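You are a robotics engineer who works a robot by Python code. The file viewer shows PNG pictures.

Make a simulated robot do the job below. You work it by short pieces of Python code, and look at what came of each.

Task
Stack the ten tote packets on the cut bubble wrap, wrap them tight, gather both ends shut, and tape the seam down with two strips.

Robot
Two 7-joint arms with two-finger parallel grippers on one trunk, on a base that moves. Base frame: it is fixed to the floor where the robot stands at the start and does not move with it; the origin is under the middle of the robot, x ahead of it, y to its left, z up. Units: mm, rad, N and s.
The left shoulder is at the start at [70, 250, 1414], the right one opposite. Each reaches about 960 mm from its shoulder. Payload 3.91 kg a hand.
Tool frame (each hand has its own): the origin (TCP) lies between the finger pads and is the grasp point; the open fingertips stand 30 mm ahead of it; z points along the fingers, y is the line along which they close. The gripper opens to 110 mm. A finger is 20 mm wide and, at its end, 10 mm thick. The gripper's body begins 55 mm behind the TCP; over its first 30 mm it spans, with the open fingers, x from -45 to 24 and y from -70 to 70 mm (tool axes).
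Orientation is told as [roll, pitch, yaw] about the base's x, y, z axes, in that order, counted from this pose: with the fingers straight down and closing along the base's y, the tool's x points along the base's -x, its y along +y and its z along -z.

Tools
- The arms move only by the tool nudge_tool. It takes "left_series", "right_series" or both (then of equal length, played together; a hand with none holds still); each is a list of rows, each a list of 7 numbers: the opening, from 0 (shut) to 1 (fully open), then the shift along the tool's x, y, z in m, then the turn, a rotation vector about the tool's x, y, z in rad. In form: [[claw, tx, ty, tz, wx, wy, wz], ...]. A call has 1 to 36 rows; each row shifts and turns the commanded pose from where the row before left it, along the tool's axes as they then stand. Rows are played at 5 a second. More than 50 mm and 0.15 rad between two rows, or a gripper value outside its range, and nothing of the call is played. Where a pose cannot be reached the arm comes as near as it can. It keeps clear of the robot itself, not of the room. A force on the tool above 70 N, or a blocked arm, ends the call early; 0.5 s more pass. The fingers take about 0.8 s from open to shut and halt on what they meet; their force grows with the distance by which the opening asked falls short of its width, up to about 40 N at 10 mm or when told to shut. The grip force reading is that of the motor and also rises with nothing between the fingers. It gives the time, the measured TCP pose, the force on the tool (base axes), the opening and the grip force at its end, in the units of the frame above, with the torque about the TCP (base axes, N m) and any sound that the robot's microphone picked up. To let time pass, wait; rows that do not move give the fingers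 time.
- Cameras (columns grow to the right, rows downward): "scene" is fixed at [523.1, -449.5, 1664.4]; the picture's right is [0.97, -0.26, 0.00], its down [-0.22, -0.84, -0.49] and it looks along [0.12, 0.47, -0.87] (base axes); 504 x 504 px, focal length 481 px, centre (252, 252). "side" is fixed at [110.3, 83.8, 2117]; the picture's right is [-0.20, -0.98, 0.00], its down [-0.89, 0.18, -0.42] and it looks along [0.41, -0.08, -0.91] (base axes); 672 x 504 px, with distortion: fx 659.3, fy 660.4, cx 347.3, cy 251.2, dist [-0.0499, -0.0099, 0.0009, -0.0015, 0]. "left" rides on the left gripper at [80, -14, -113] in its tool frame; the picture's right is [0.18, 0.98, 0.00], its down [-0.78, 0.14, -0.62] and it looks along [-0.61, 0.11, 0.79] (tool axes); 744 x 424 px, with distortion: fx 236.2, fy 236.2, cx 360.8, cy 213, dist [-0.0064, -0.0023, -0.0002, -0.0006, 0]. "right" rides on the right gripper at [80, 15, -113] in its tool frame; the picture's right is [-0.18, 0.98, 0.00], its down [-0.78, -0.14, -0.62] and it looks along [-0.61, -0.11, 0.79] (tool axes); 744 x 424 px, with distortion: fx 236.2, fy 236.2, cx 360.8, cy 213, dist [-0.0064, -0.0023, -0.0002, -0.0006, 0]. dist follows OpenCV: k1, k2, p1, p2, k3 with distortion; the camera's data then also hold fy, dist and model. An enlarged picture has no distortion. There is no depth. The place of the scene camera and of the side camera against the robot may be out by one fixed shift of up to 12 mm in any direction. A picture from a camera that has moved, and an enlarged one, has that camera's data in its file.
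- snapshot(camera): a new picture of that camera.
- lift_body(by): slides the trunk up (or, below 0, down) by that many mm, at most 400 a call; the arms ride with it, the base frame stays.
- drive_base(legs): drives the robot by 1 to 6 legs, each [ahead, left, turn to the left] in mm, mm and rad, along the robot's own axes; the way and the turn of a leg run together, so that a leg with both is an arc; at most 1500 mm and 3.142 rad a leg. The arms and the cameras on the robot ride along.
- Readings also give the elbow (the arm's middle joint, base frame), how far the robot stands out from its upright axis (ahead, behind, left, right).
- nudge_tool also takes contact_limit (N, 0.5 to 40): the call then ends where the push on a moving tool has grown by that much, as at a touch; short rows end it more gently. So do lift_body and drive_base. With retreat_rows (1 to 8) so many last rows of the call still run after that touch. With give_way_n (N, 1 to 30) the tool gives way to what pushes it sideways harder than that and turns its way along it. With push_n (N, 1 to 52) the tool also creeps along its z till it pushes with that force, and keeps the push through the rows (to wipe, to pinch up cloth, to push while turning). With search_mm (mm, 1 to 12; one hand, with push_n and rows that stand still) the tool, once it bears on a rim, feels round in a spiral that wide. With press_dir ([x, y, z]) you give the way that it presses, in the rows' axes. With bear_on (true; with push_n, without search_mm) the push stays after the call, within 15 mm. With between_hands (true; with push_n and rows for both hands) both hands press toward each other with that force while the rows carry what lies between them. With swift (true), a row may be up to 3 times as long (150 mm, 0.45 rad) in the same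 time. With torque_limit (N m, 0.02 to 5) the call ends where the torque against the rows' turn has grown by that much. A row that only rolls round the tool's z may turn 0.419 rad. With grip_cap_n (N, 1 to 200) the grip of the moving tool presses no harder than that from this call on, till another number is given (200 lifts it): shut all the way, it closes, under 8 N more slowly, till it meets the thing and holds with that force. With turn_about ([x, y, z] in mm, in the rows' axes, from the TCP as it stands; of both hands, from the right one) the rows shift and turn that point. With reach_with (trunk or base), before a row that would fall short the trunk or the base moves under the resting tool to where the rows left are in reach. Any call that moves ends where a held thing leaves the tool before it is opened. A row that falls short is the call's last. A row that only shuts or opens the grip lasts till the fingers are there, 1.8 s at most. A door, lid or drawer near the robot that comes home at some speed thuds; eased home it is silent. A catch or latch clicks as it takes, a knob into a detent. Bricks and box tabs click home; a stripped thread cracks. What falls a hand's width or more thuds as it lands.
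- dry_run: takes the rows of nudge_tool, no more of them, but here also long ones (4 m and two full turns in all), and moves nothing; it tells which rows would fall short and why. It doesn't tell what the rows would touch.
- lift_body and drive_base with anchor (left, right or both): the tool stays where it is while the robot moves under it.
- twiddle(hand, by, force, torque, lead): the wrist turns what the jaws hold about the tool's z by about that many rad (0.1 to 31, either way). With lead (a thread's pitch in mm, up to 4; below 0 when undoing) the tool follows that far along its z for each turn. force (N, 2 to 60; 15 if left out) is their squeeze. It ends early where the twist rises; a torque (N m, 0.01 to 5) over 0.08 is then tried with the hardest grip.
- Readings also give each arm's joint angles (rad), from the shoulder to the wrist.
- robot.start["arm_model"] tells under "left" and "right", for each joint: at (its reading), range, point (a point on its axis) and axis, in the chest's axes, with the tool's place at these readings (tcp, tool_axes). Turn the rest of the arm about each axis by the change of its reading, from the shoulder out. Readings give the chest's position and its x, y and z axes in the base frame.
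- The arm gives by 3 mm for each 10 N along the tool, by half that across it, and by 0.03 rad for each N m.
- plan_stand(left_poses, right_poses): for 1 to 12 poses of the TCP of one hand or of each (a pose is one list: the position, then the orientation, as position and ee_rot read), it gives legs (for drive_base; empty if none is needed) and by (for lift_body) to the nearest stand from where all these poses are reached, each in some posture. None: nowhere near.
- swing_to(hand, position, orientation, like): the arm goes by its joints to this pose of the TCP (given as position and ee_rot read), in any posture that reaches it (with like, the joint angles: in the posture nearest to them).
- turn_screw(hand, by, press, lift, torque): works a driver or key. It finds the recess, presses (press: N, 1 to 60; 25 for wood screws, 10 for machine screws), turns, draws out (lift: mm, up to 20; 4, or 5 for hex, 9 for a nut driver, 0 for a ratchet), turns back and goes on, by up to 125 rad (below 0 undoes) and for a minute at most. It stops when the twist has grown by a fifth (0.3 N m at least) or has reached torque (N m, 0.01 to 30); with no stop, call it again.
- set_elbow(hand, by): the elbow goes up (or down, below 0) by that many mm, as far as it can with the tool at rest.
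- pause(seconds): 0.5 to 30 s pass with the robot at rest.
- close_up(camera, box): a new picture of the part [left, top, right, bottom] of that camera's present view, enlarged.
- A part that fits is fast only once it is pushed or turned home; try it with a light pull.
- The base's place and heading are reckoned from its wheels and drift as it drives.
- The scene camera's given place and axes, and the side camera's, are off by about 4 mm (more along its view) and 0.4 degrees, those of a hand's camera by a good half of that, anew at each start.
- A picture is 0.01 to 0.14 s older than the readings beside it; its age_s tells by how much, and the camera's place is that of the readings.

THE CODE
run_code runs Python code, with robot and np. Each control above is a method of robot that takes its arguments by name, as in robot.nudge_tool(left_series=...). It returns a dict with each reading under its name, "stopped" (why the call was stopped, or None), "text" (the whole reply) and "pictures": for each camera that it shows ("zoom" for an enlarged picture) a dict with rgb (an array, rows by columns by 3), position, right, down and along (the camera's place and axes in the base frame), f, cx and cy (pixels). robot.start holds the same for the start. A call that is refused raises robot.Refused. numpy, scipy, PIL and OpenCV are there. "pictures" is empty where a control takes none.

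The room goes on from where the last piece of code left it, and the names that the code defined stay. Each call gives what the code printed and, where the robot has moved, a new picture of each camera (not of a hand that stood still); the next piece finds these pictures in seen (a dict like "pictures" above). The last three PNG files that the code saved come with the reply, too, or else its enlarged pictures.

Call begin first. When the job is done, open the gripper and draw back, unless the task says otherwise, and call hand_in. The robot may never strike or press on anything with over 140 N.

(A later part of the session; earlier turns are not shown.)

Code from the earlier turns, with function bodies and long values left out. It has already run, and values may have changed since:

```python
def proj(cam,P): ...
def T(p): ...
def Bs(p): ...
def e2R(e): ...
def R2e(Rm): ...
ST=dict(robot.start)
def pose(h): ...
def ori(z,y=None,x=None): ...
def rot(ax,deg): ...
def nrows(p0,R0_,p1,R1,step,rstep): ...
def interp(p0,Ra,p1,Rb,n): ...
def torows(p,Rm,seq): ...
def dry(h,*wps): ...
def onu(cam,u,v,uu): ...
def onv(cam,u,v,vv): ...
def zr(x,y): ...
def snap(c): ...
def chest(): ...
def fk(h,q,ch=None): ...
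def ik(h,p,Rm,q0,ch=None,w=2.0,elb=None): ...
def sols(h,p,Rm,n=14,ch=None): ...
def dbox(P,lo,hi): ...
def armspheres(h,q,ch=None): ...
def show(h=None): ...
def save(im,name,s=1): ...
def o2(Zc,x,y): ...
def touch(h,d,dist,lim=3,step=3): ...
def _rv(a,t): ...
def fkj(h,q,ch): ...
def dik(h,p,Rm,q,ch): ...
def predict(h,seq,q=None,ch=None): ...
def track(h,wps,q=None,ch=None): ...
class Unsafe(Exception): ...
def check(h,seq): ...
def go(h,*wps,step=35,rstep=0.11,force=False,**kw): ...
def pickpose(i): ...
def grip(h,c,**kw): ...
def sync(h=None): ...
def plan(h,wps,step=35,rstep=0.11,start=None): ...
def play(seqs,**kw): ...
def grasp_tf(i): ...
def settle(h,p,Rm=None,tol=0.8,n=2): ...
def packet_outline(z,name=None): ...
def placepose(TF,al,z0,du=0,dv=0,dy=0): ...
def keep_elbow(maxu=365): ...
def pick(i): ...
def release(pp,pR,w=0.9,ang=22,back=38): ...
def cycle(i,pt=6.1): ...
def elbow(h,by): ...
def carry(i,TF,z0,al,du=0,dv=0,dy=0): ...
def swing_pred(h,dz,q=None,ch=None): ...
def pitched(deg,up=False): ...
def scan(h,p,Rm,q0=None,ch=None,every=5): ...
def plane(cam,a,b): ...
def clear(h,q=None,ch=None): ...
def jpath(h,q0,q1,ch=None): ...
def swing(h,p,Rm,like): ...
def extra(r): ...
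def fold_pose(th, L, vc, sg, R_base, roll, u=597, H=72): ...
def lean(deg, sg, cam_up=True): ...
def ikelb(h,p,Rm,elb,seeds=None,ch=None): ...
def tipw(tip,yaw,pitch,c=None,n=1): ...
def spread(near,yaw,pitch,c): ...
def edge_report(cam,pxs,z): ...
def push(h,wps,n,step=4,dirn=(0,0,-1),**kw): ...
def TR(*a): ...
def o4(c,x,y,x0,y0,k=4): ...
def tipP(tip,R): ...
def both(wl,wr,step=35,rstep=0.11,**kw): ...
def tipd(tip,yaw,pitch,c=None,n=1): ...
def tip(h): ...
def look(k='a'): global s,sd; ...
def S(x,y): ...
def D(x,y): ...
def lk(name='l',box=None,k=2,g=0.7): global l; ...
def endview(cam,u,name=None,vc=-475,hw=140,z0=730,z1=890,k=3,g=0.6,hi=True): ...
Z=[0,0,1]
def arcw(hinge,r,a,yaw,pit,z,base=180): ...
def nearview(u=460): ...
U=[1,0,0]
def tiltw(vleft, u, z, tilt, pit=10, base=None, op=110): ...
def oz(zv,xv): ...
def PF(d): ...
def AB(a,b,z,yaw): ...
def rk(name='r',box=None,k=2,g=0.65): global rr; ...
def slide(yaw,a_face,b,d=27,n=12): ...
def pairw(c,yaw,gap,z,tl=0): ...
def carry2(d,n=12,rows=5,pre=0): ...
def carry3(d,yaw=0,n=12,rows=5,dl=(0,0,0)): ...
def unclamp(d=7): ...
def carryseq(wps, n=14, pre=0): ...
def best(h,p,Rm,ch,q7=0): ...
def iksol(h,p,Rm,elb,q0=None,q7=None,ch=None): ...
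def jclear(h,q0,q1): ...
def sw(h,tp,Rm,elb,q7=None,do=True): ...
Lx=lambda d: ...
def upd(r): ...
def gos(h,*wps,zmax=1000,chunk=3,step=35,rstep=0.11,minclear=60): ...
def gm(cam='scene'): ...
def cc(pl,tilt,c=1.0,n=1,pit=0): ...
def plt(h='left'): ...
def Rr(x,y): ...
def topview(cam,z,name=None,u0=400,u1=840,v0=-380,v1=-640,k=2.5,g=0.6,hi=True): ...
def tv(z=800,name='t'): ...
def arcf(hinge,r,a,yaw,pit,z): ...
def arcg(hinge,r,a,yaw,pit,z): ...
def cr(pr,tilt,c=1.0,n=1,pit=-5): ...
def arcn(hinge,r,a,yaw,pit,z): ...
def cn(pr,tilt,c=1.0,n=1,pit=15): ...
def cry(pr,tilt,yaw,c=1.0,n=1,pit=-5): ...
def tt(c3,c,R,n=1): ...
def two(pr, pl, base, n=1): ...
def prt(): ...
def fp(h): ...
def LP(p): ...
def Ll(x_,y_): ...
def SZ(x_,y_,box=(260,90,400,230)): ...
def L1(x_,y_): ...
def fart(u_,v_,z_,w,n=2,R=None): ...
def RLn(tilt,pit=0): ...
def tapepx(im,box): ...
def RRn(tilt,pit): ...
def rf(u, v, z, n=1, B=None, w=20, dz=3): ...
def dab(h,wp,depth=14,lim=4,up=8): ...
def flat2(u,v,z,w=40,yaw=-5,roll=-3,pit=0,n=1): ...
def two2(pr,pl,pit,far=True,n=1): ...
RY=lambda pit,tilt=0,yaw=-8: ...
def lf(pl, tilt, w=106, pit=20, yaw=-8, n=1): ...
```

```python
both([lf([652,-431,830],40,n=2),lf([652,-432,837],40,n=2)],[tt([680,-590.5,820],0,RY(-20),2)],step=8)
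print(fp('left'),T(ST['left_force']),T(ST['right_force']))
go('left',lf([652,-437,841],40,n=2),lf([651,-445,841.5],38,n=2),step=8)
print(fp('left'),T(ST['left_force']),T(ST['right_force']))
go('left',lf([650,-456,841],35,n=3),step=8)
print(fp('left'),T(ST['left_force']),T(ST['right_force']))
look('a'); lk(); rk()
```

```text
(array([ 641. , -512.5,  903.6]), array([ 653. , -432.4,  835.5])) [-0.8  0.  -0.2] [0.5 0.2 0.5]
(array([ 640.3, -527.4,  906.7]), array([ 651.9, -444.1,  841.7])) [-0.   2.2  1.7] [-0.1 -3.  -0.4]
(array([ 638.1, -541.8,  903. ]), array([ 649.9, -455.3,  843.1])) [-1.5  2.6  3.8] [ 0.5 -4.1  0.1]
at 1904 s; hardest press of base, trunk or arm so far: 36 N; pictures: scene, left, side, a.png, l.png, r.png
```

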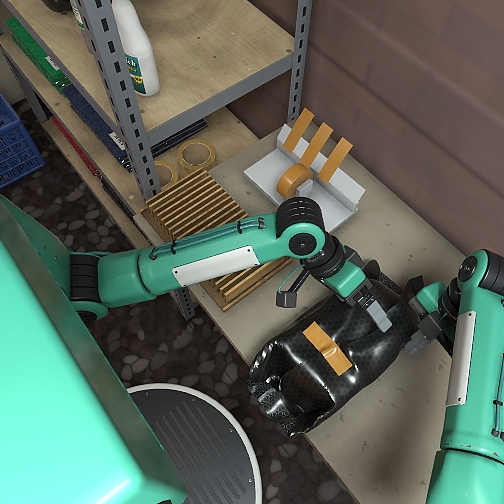

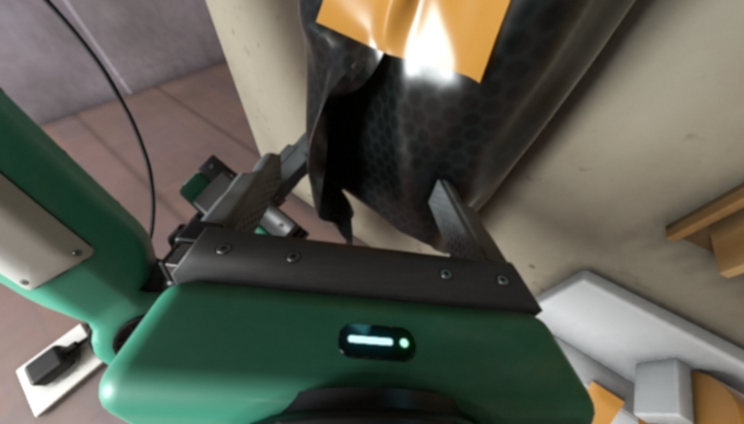

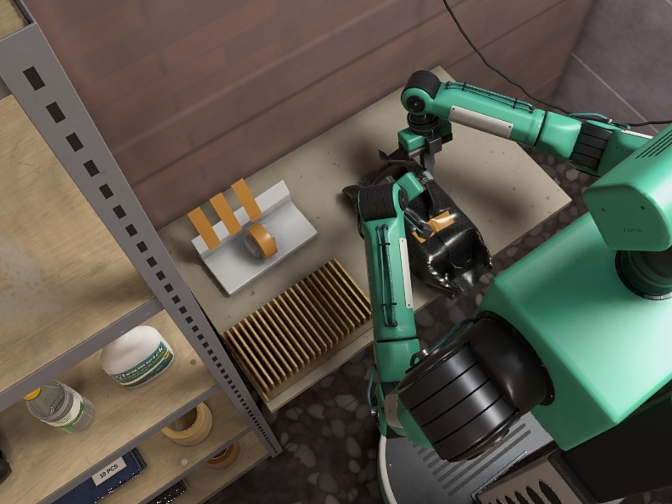

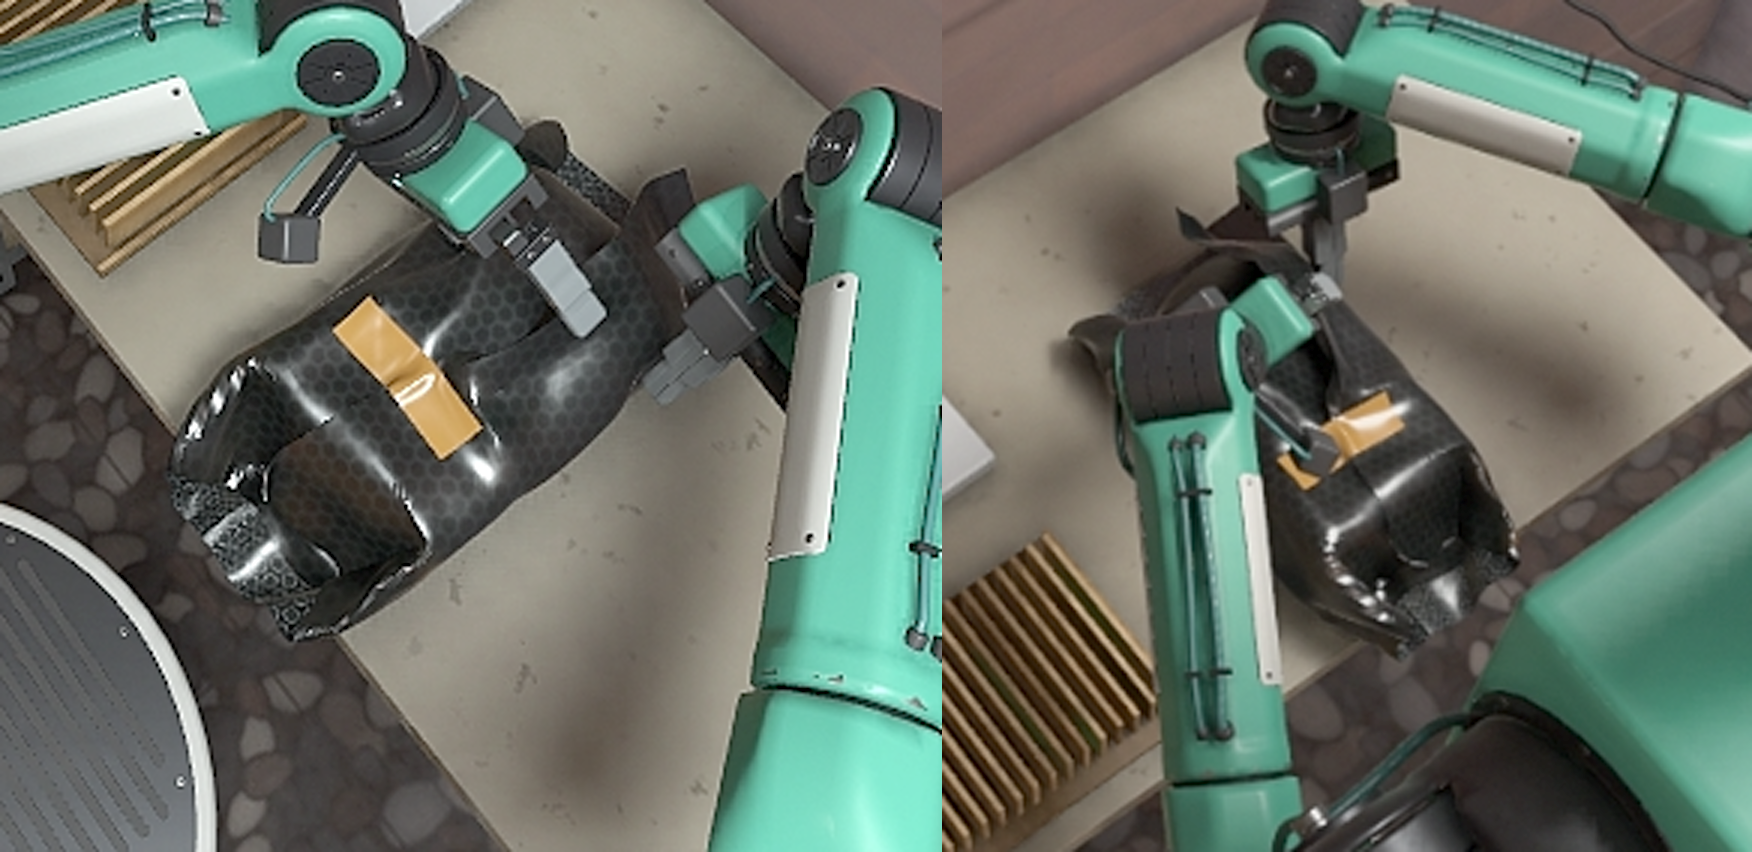

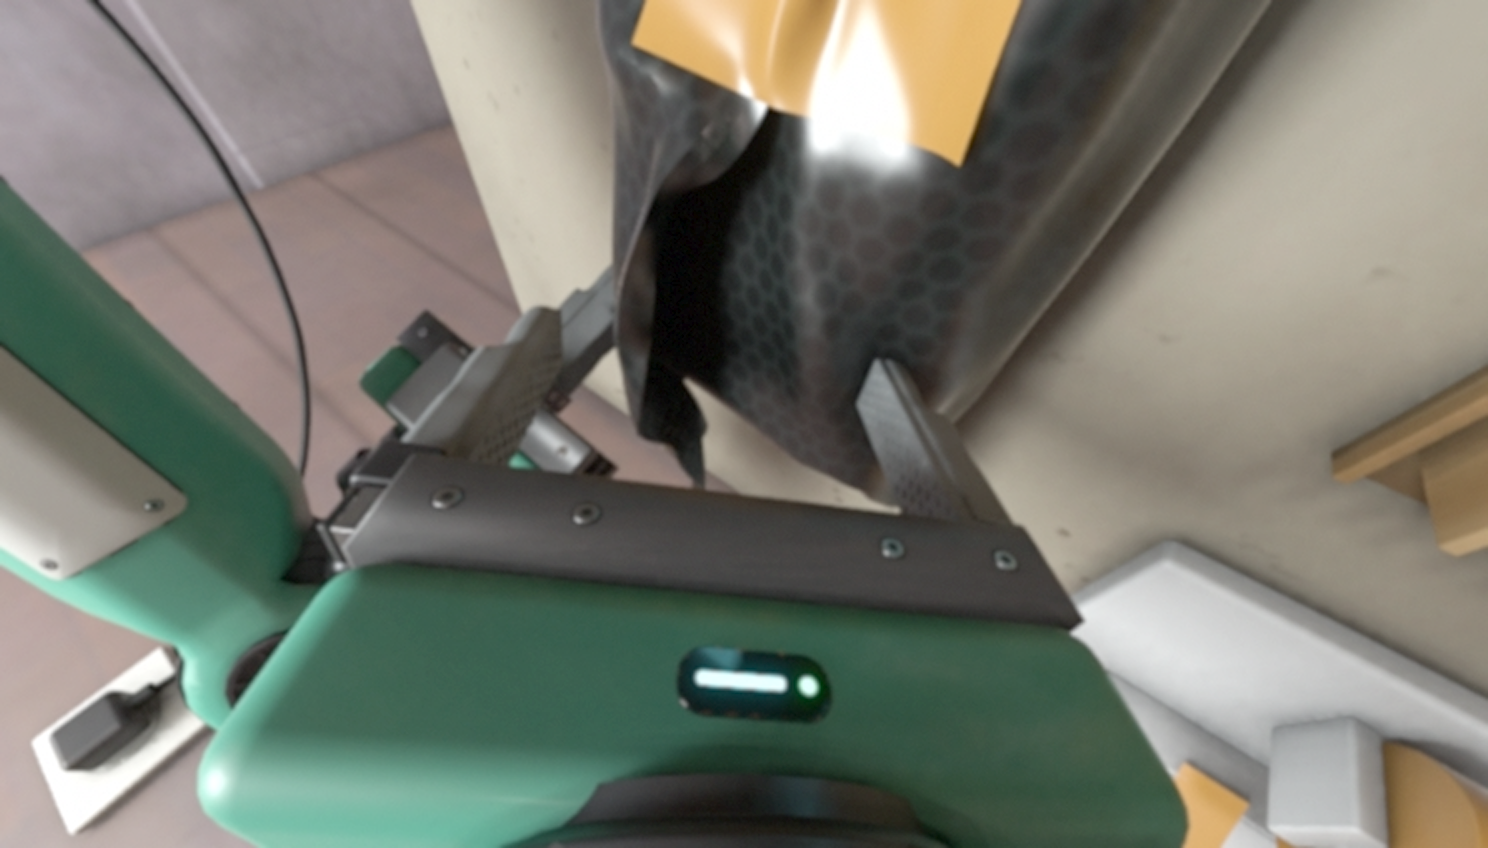

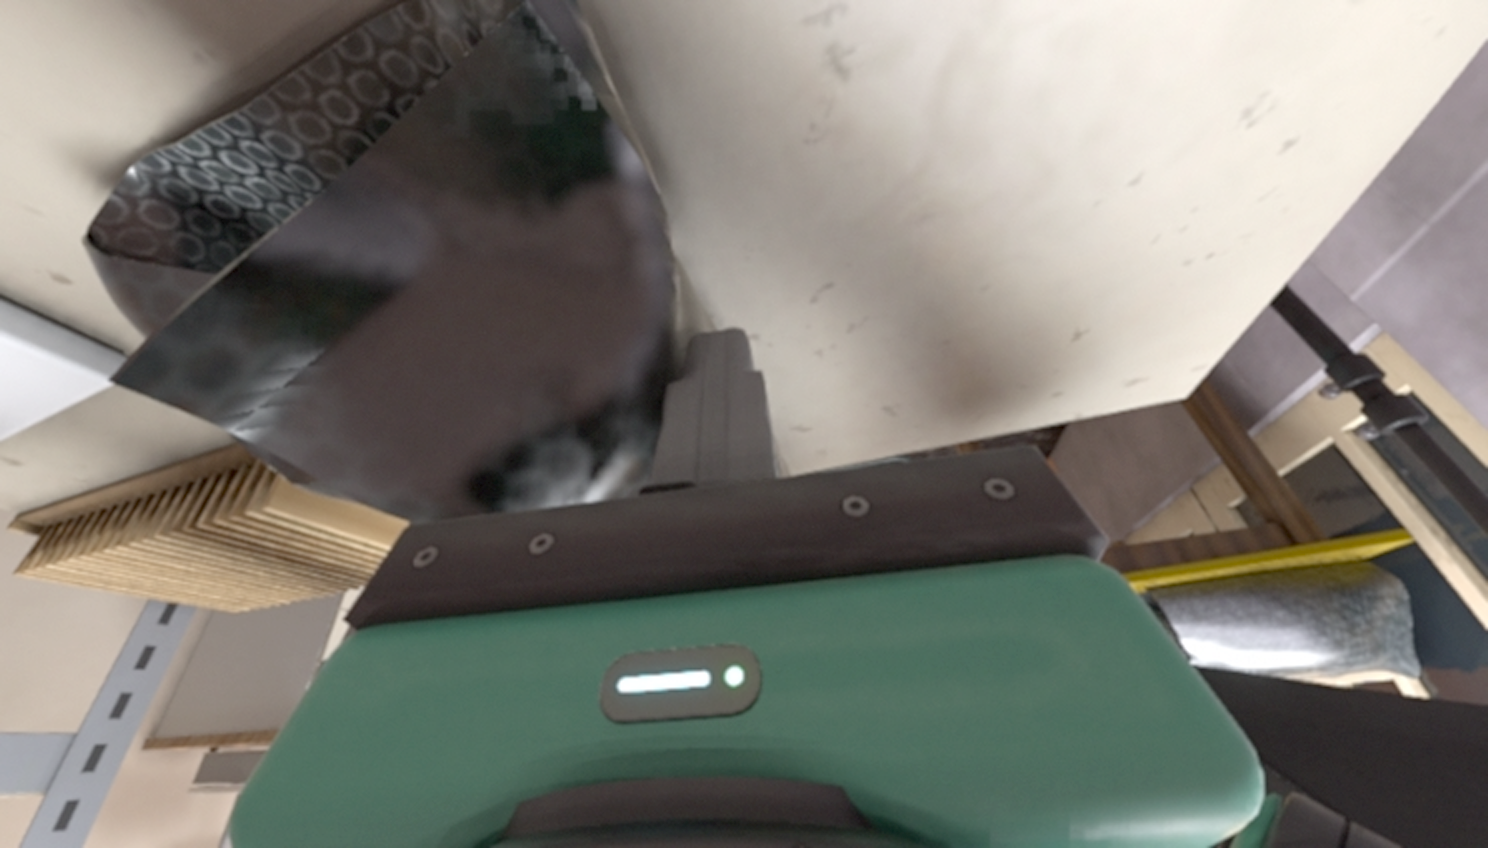

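```python
tv(840,'t0')
go('left',lf([650,-455,842.5],37,yaw=-4,n=2),step=8)
go('right',tt([680,-591,826],0,RY(-29,0,-2),3),tt([680,-590,836],0,RY(-29,0,-2),2),step=8)
print(fp('right'),T(ST['left_force']),T(ST['right_force']))
go('right',tt([680,-584,843],0,RY(-29,0,-2),2),tt([680,-574,844],0,RY(-29,0,-2),2),step=8)
print(fp('right'),T(ST['left_force']),T(ST['right_force']))
show()
look('a'); lk()
```

```text
(array([ 679.8, -590.2,  838.5]), array([ 679.8, -590.2,  838.5])) [-0.4 -0.2  3.8] [ 0.6 -0.4 -0.3]
(array([ 680.5, -573.6,  843.6]), array([ 680.5, -573.6,  843.6])) [-0.  -0.3  3.1] [ 0.6 -0.9  0.5]
left p [ 638.3 -480.   898.1] z [0.3, -0.59, -0.75] y [0.06, 0.8, -0.6] w 105.6 g 0.2 F [-0.  -0.3  3.1] elb [ 264.7 -202.9  942.1] q [0.13, -0.04, -0.47, 1.77, 0.42, -1.3, 0.55] {}
right p [ 695.1 -574.1  869.8] z [-0.49, 0.01, -0.87] y [-0.03, -1.0, 0.0] w 0.0 g 31.2 F [ 0.6 -0.9  0.5] elb [ 491.4 -796.7 1092.3] q [0.87, 0.35, -1.12, 1.15, 1.24, -1.83, -2.4] {'wall': 96}
at 1908 s; hardest press of base, trunk or arm so far: 36 N; pictures: scene, right, left, side, t0.png, a.png, l.png
```

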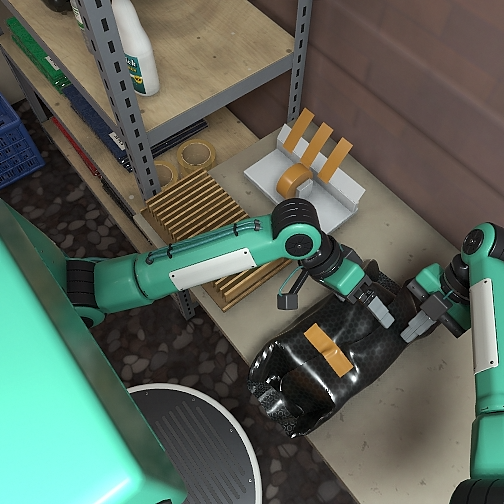

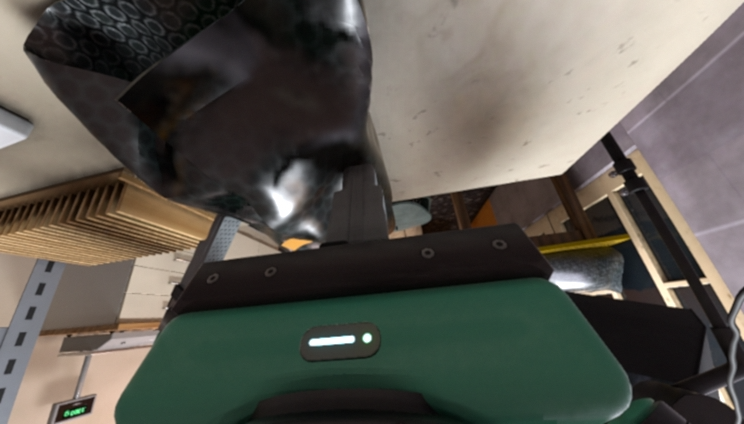

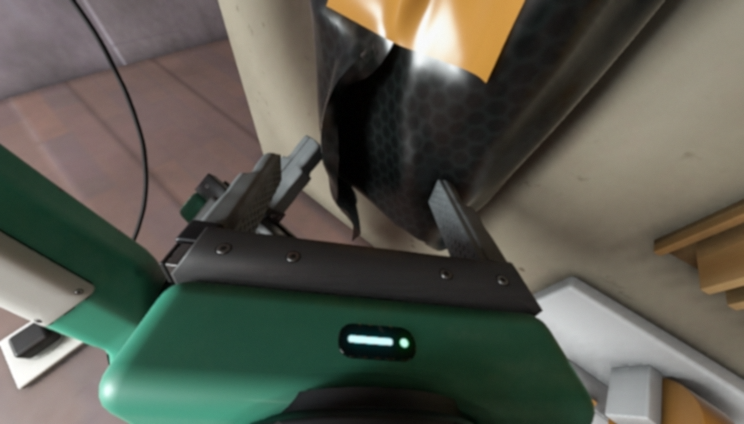

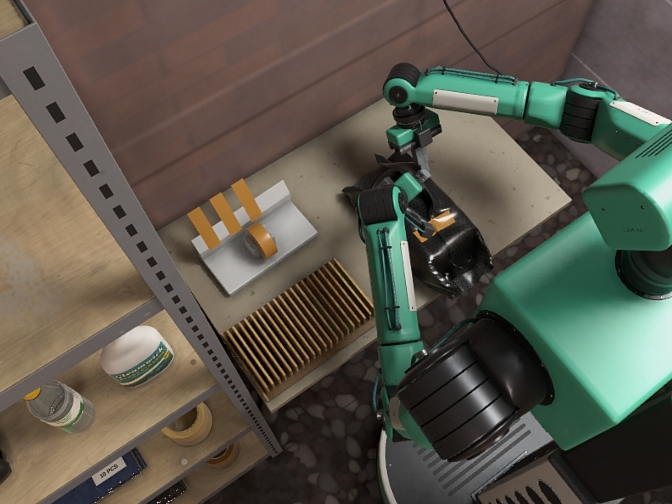

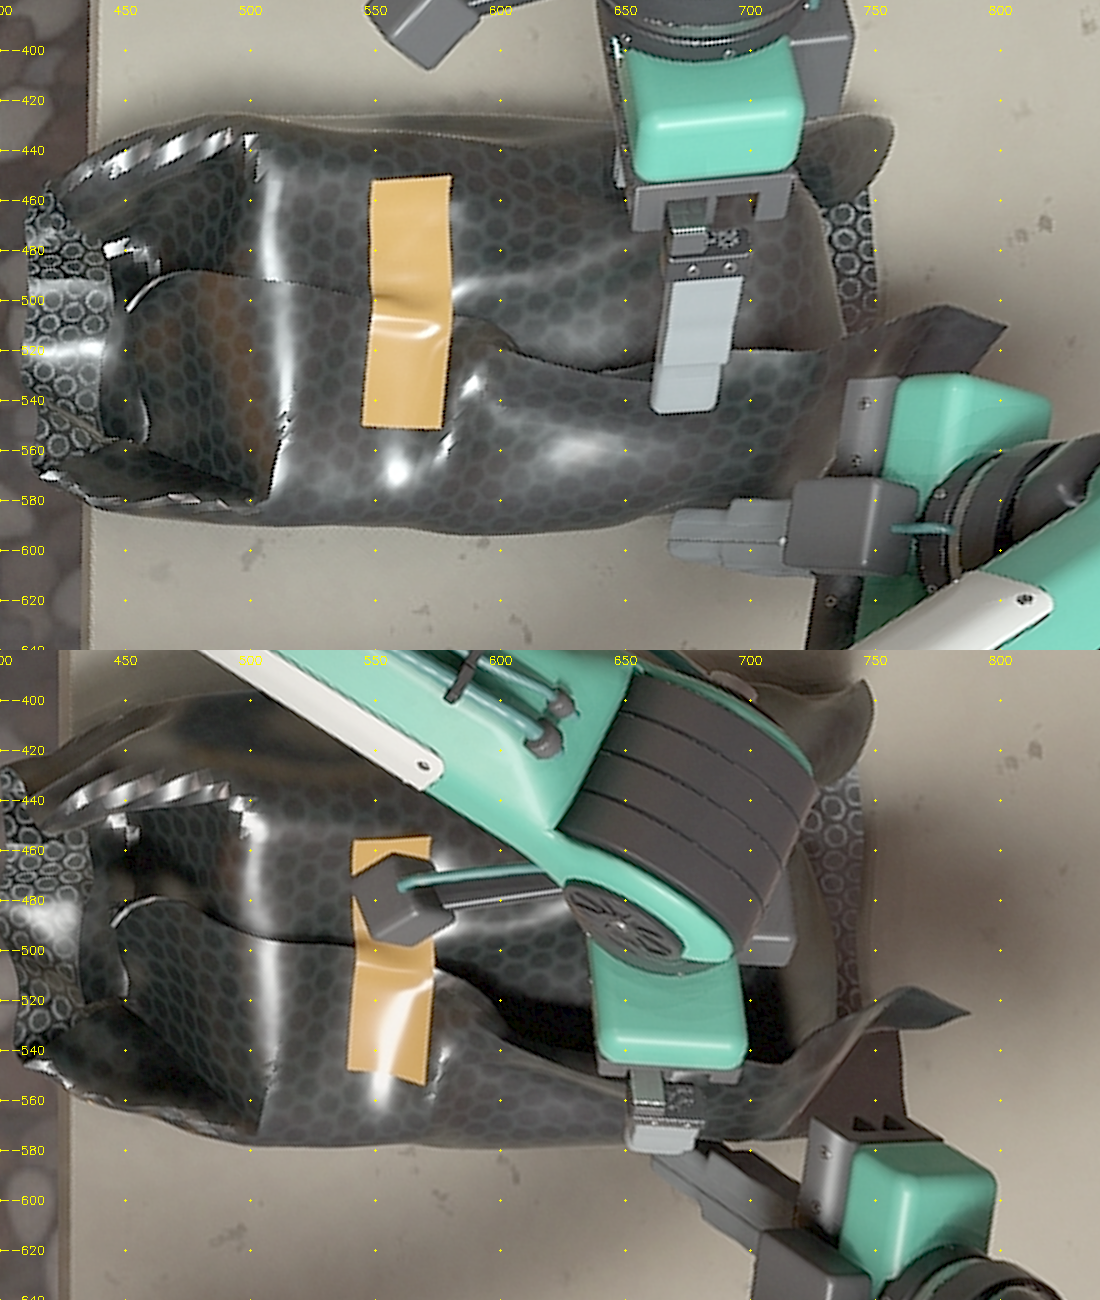

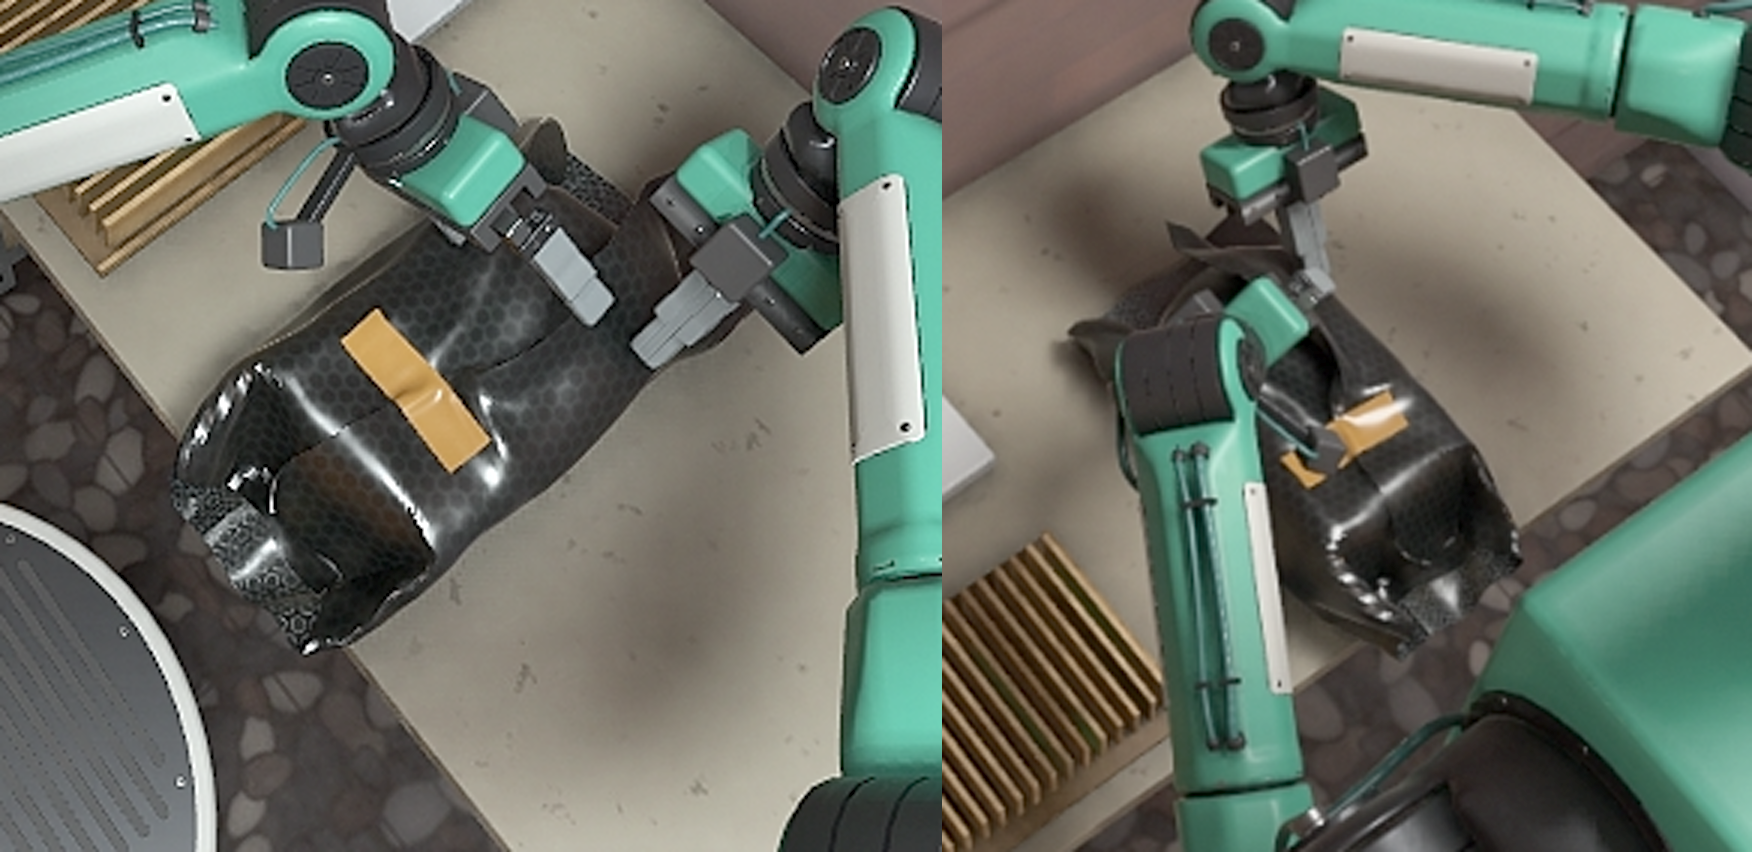

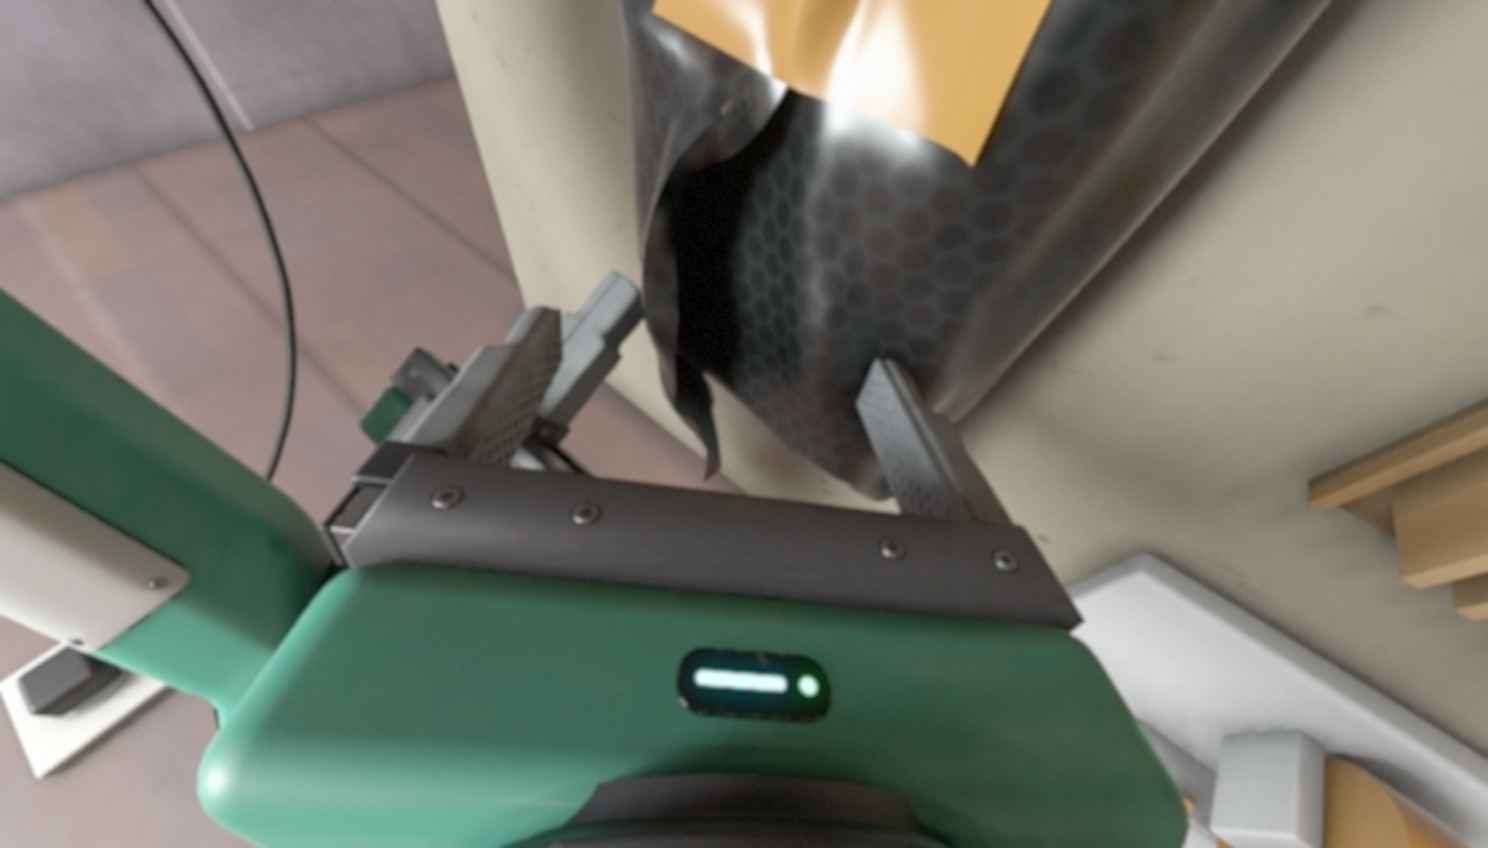

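```python
both([lf([650,-455,844],37,yaw=0,n=4)],[tt([680,-562,843],0,RY(-29,0,0),2),tt([680,-548,843],0,RY(-29,0,0),2)],step=8)
print(fp('right'),T(ST['left_force']),T(ST['right_force']))
look('a'); lk(); tv(840)
```

```text
(array([ 680.9, -547.9,  844.4]), array([ 680.9, -547.9,  844.4])) [-0.   0.7  2.1] [-1.4  1.2  2.3]
at 1914 s; hardest press of base, trunk or arm so far: 36 N; pictures: scene, right, left, side, a.png, l.png, t.png
```

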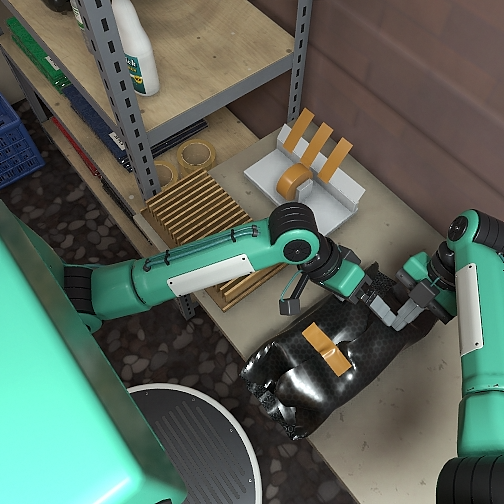

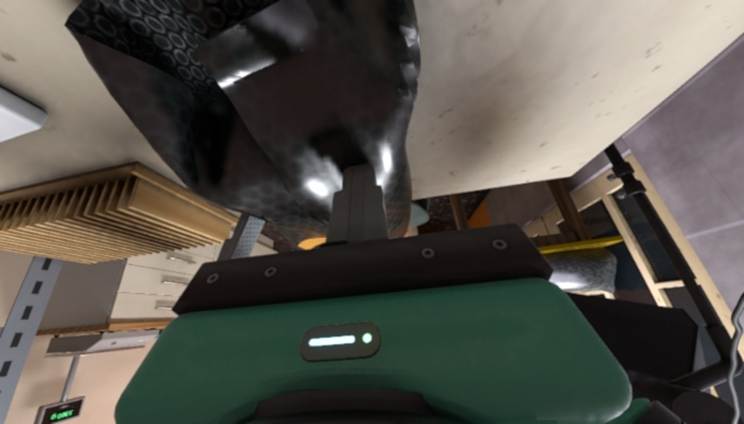

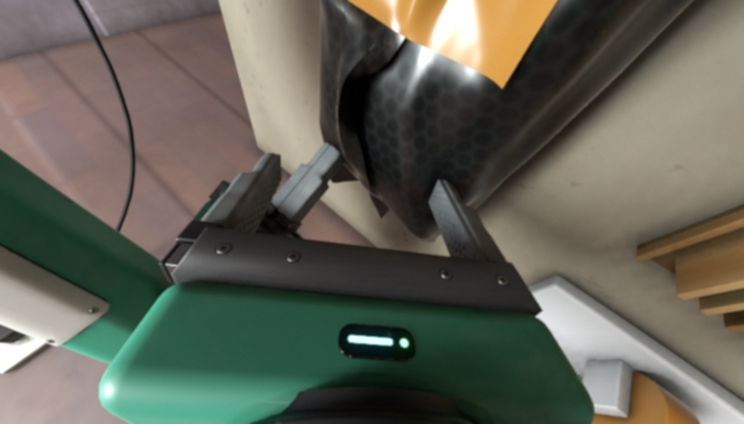

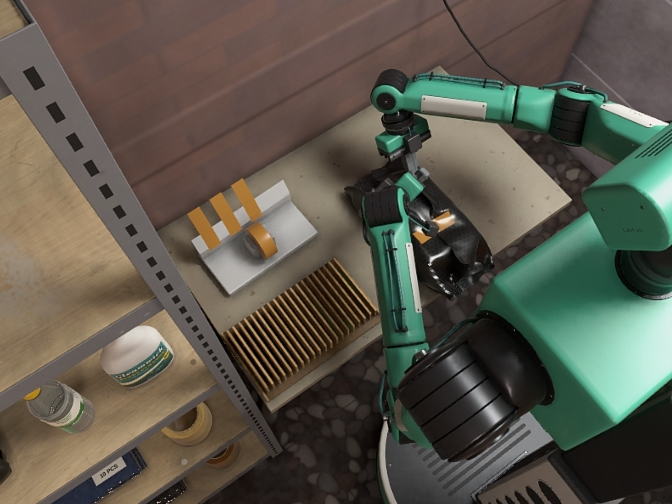

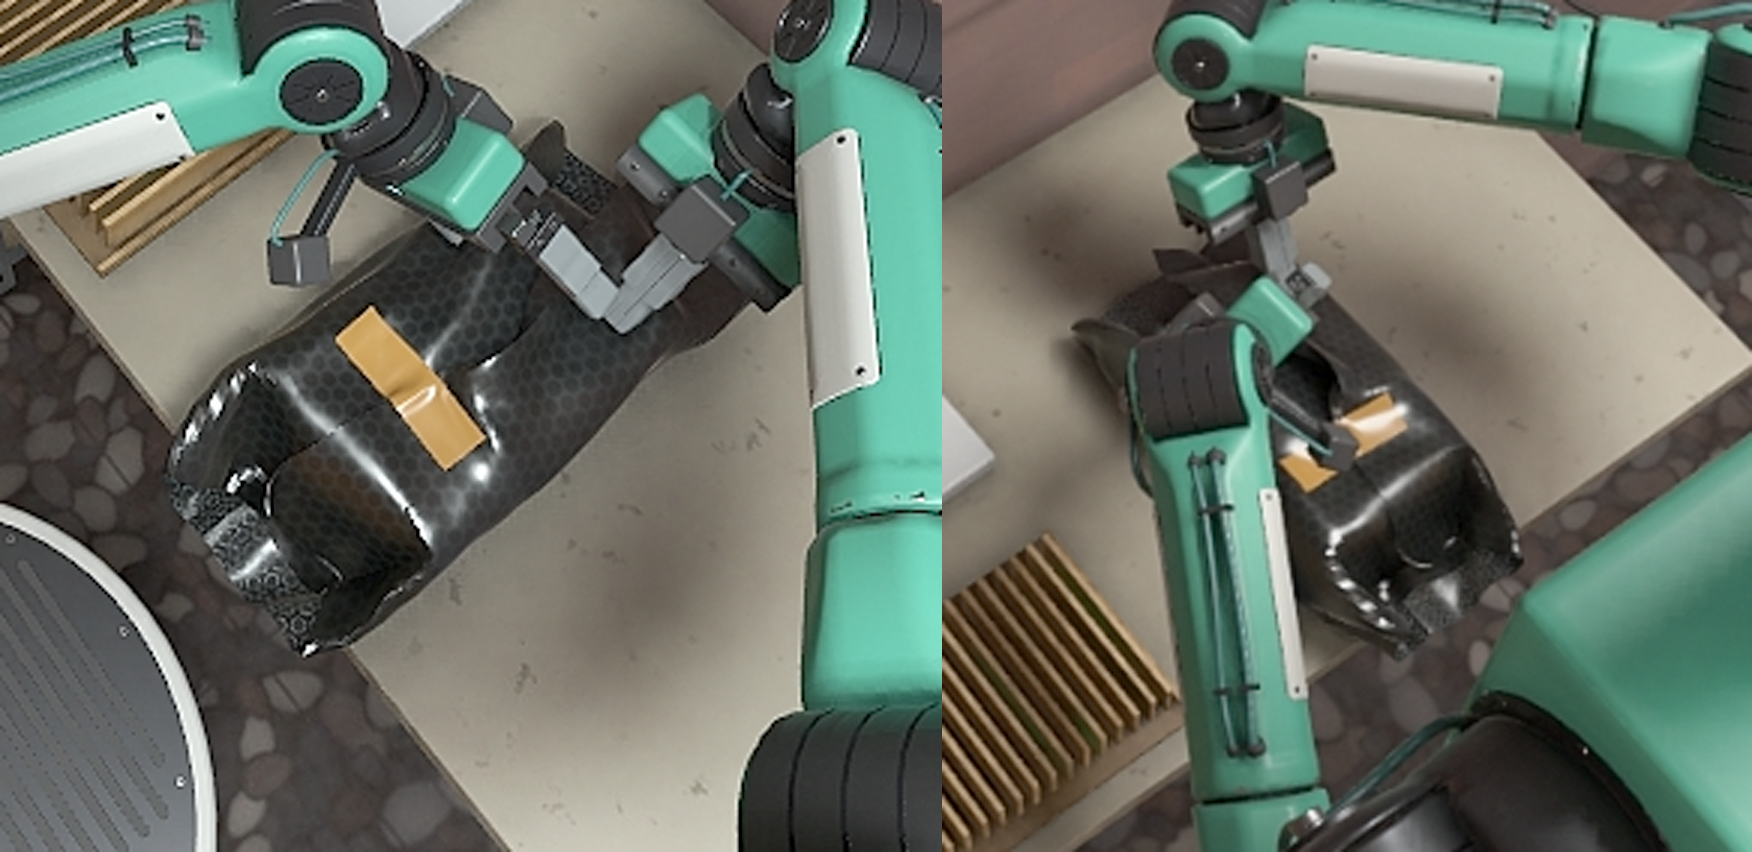

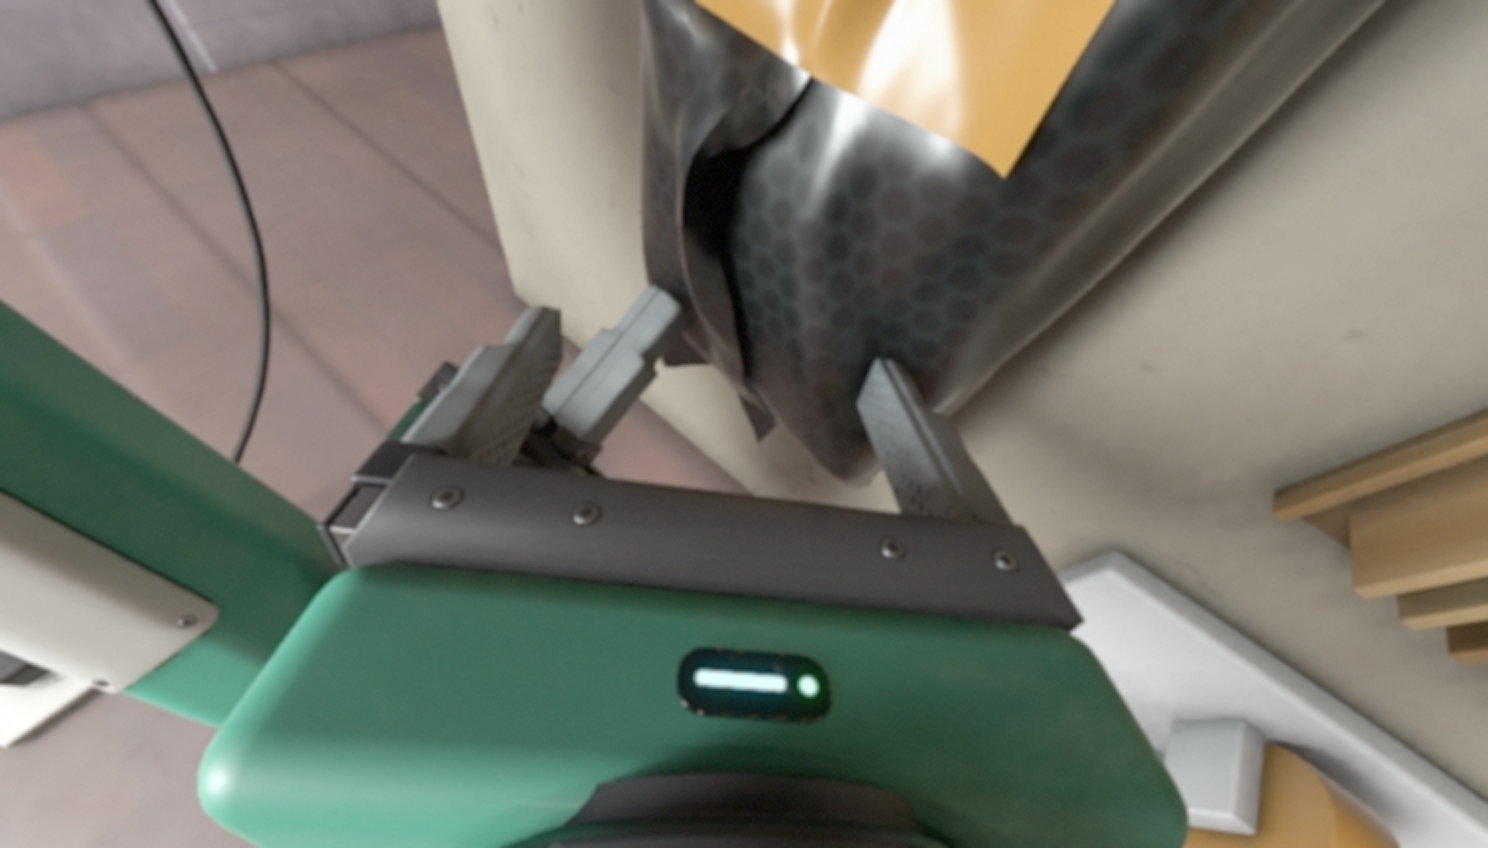

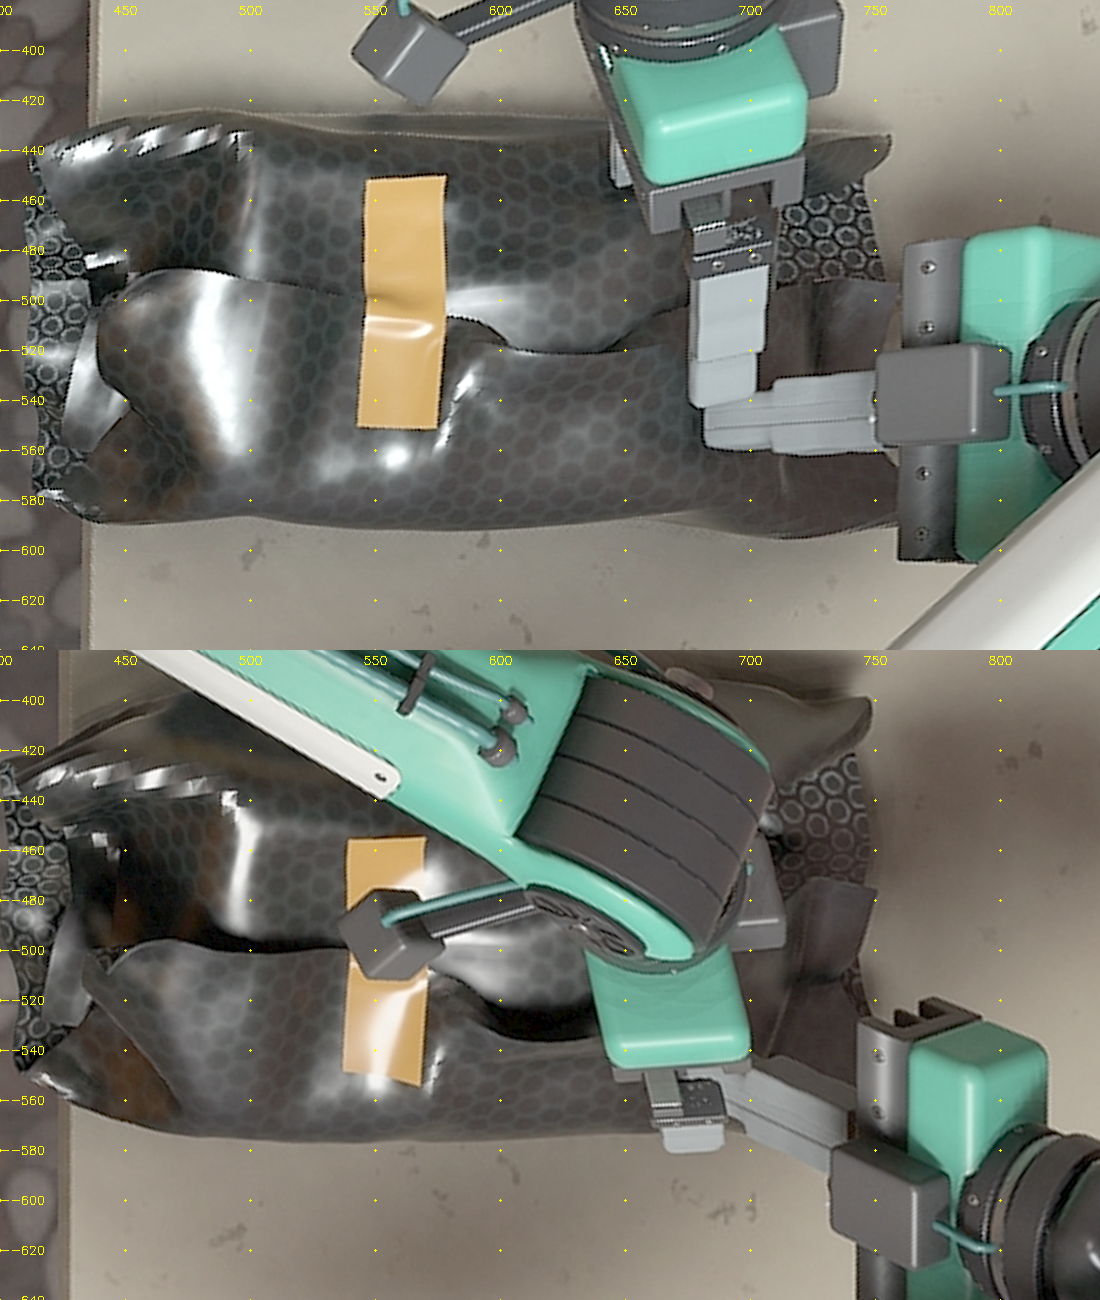

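```python
pl=np.array([650,-455,843.])
go('left',two2([646,-550,885],pl,22,False,2),two2([644,-553,862],pl-[0,0,1],22,False,2),two2([643,-545,846],pl-[0,0,3],22,False,2),two2([643,-538,842],pl-[0,0,5],22,False,2),step=15,rstep=0.1)
print(fp('left'),T(ST['left_force']),T(ST['right_force']))
look('a'); lk(); tv(840)
```

```text
(array([ 643.6, -538.1,  843. ]), array([ 650.8, -454.8,  839.1])) [-1.4 -1.8  3.9] [-0.7 -0.6  0. ]
at 1916 s; hardest press of base, trunk or arm so far: 36 N; pictures: scene, left, side, a.png, l.png, t.png
```

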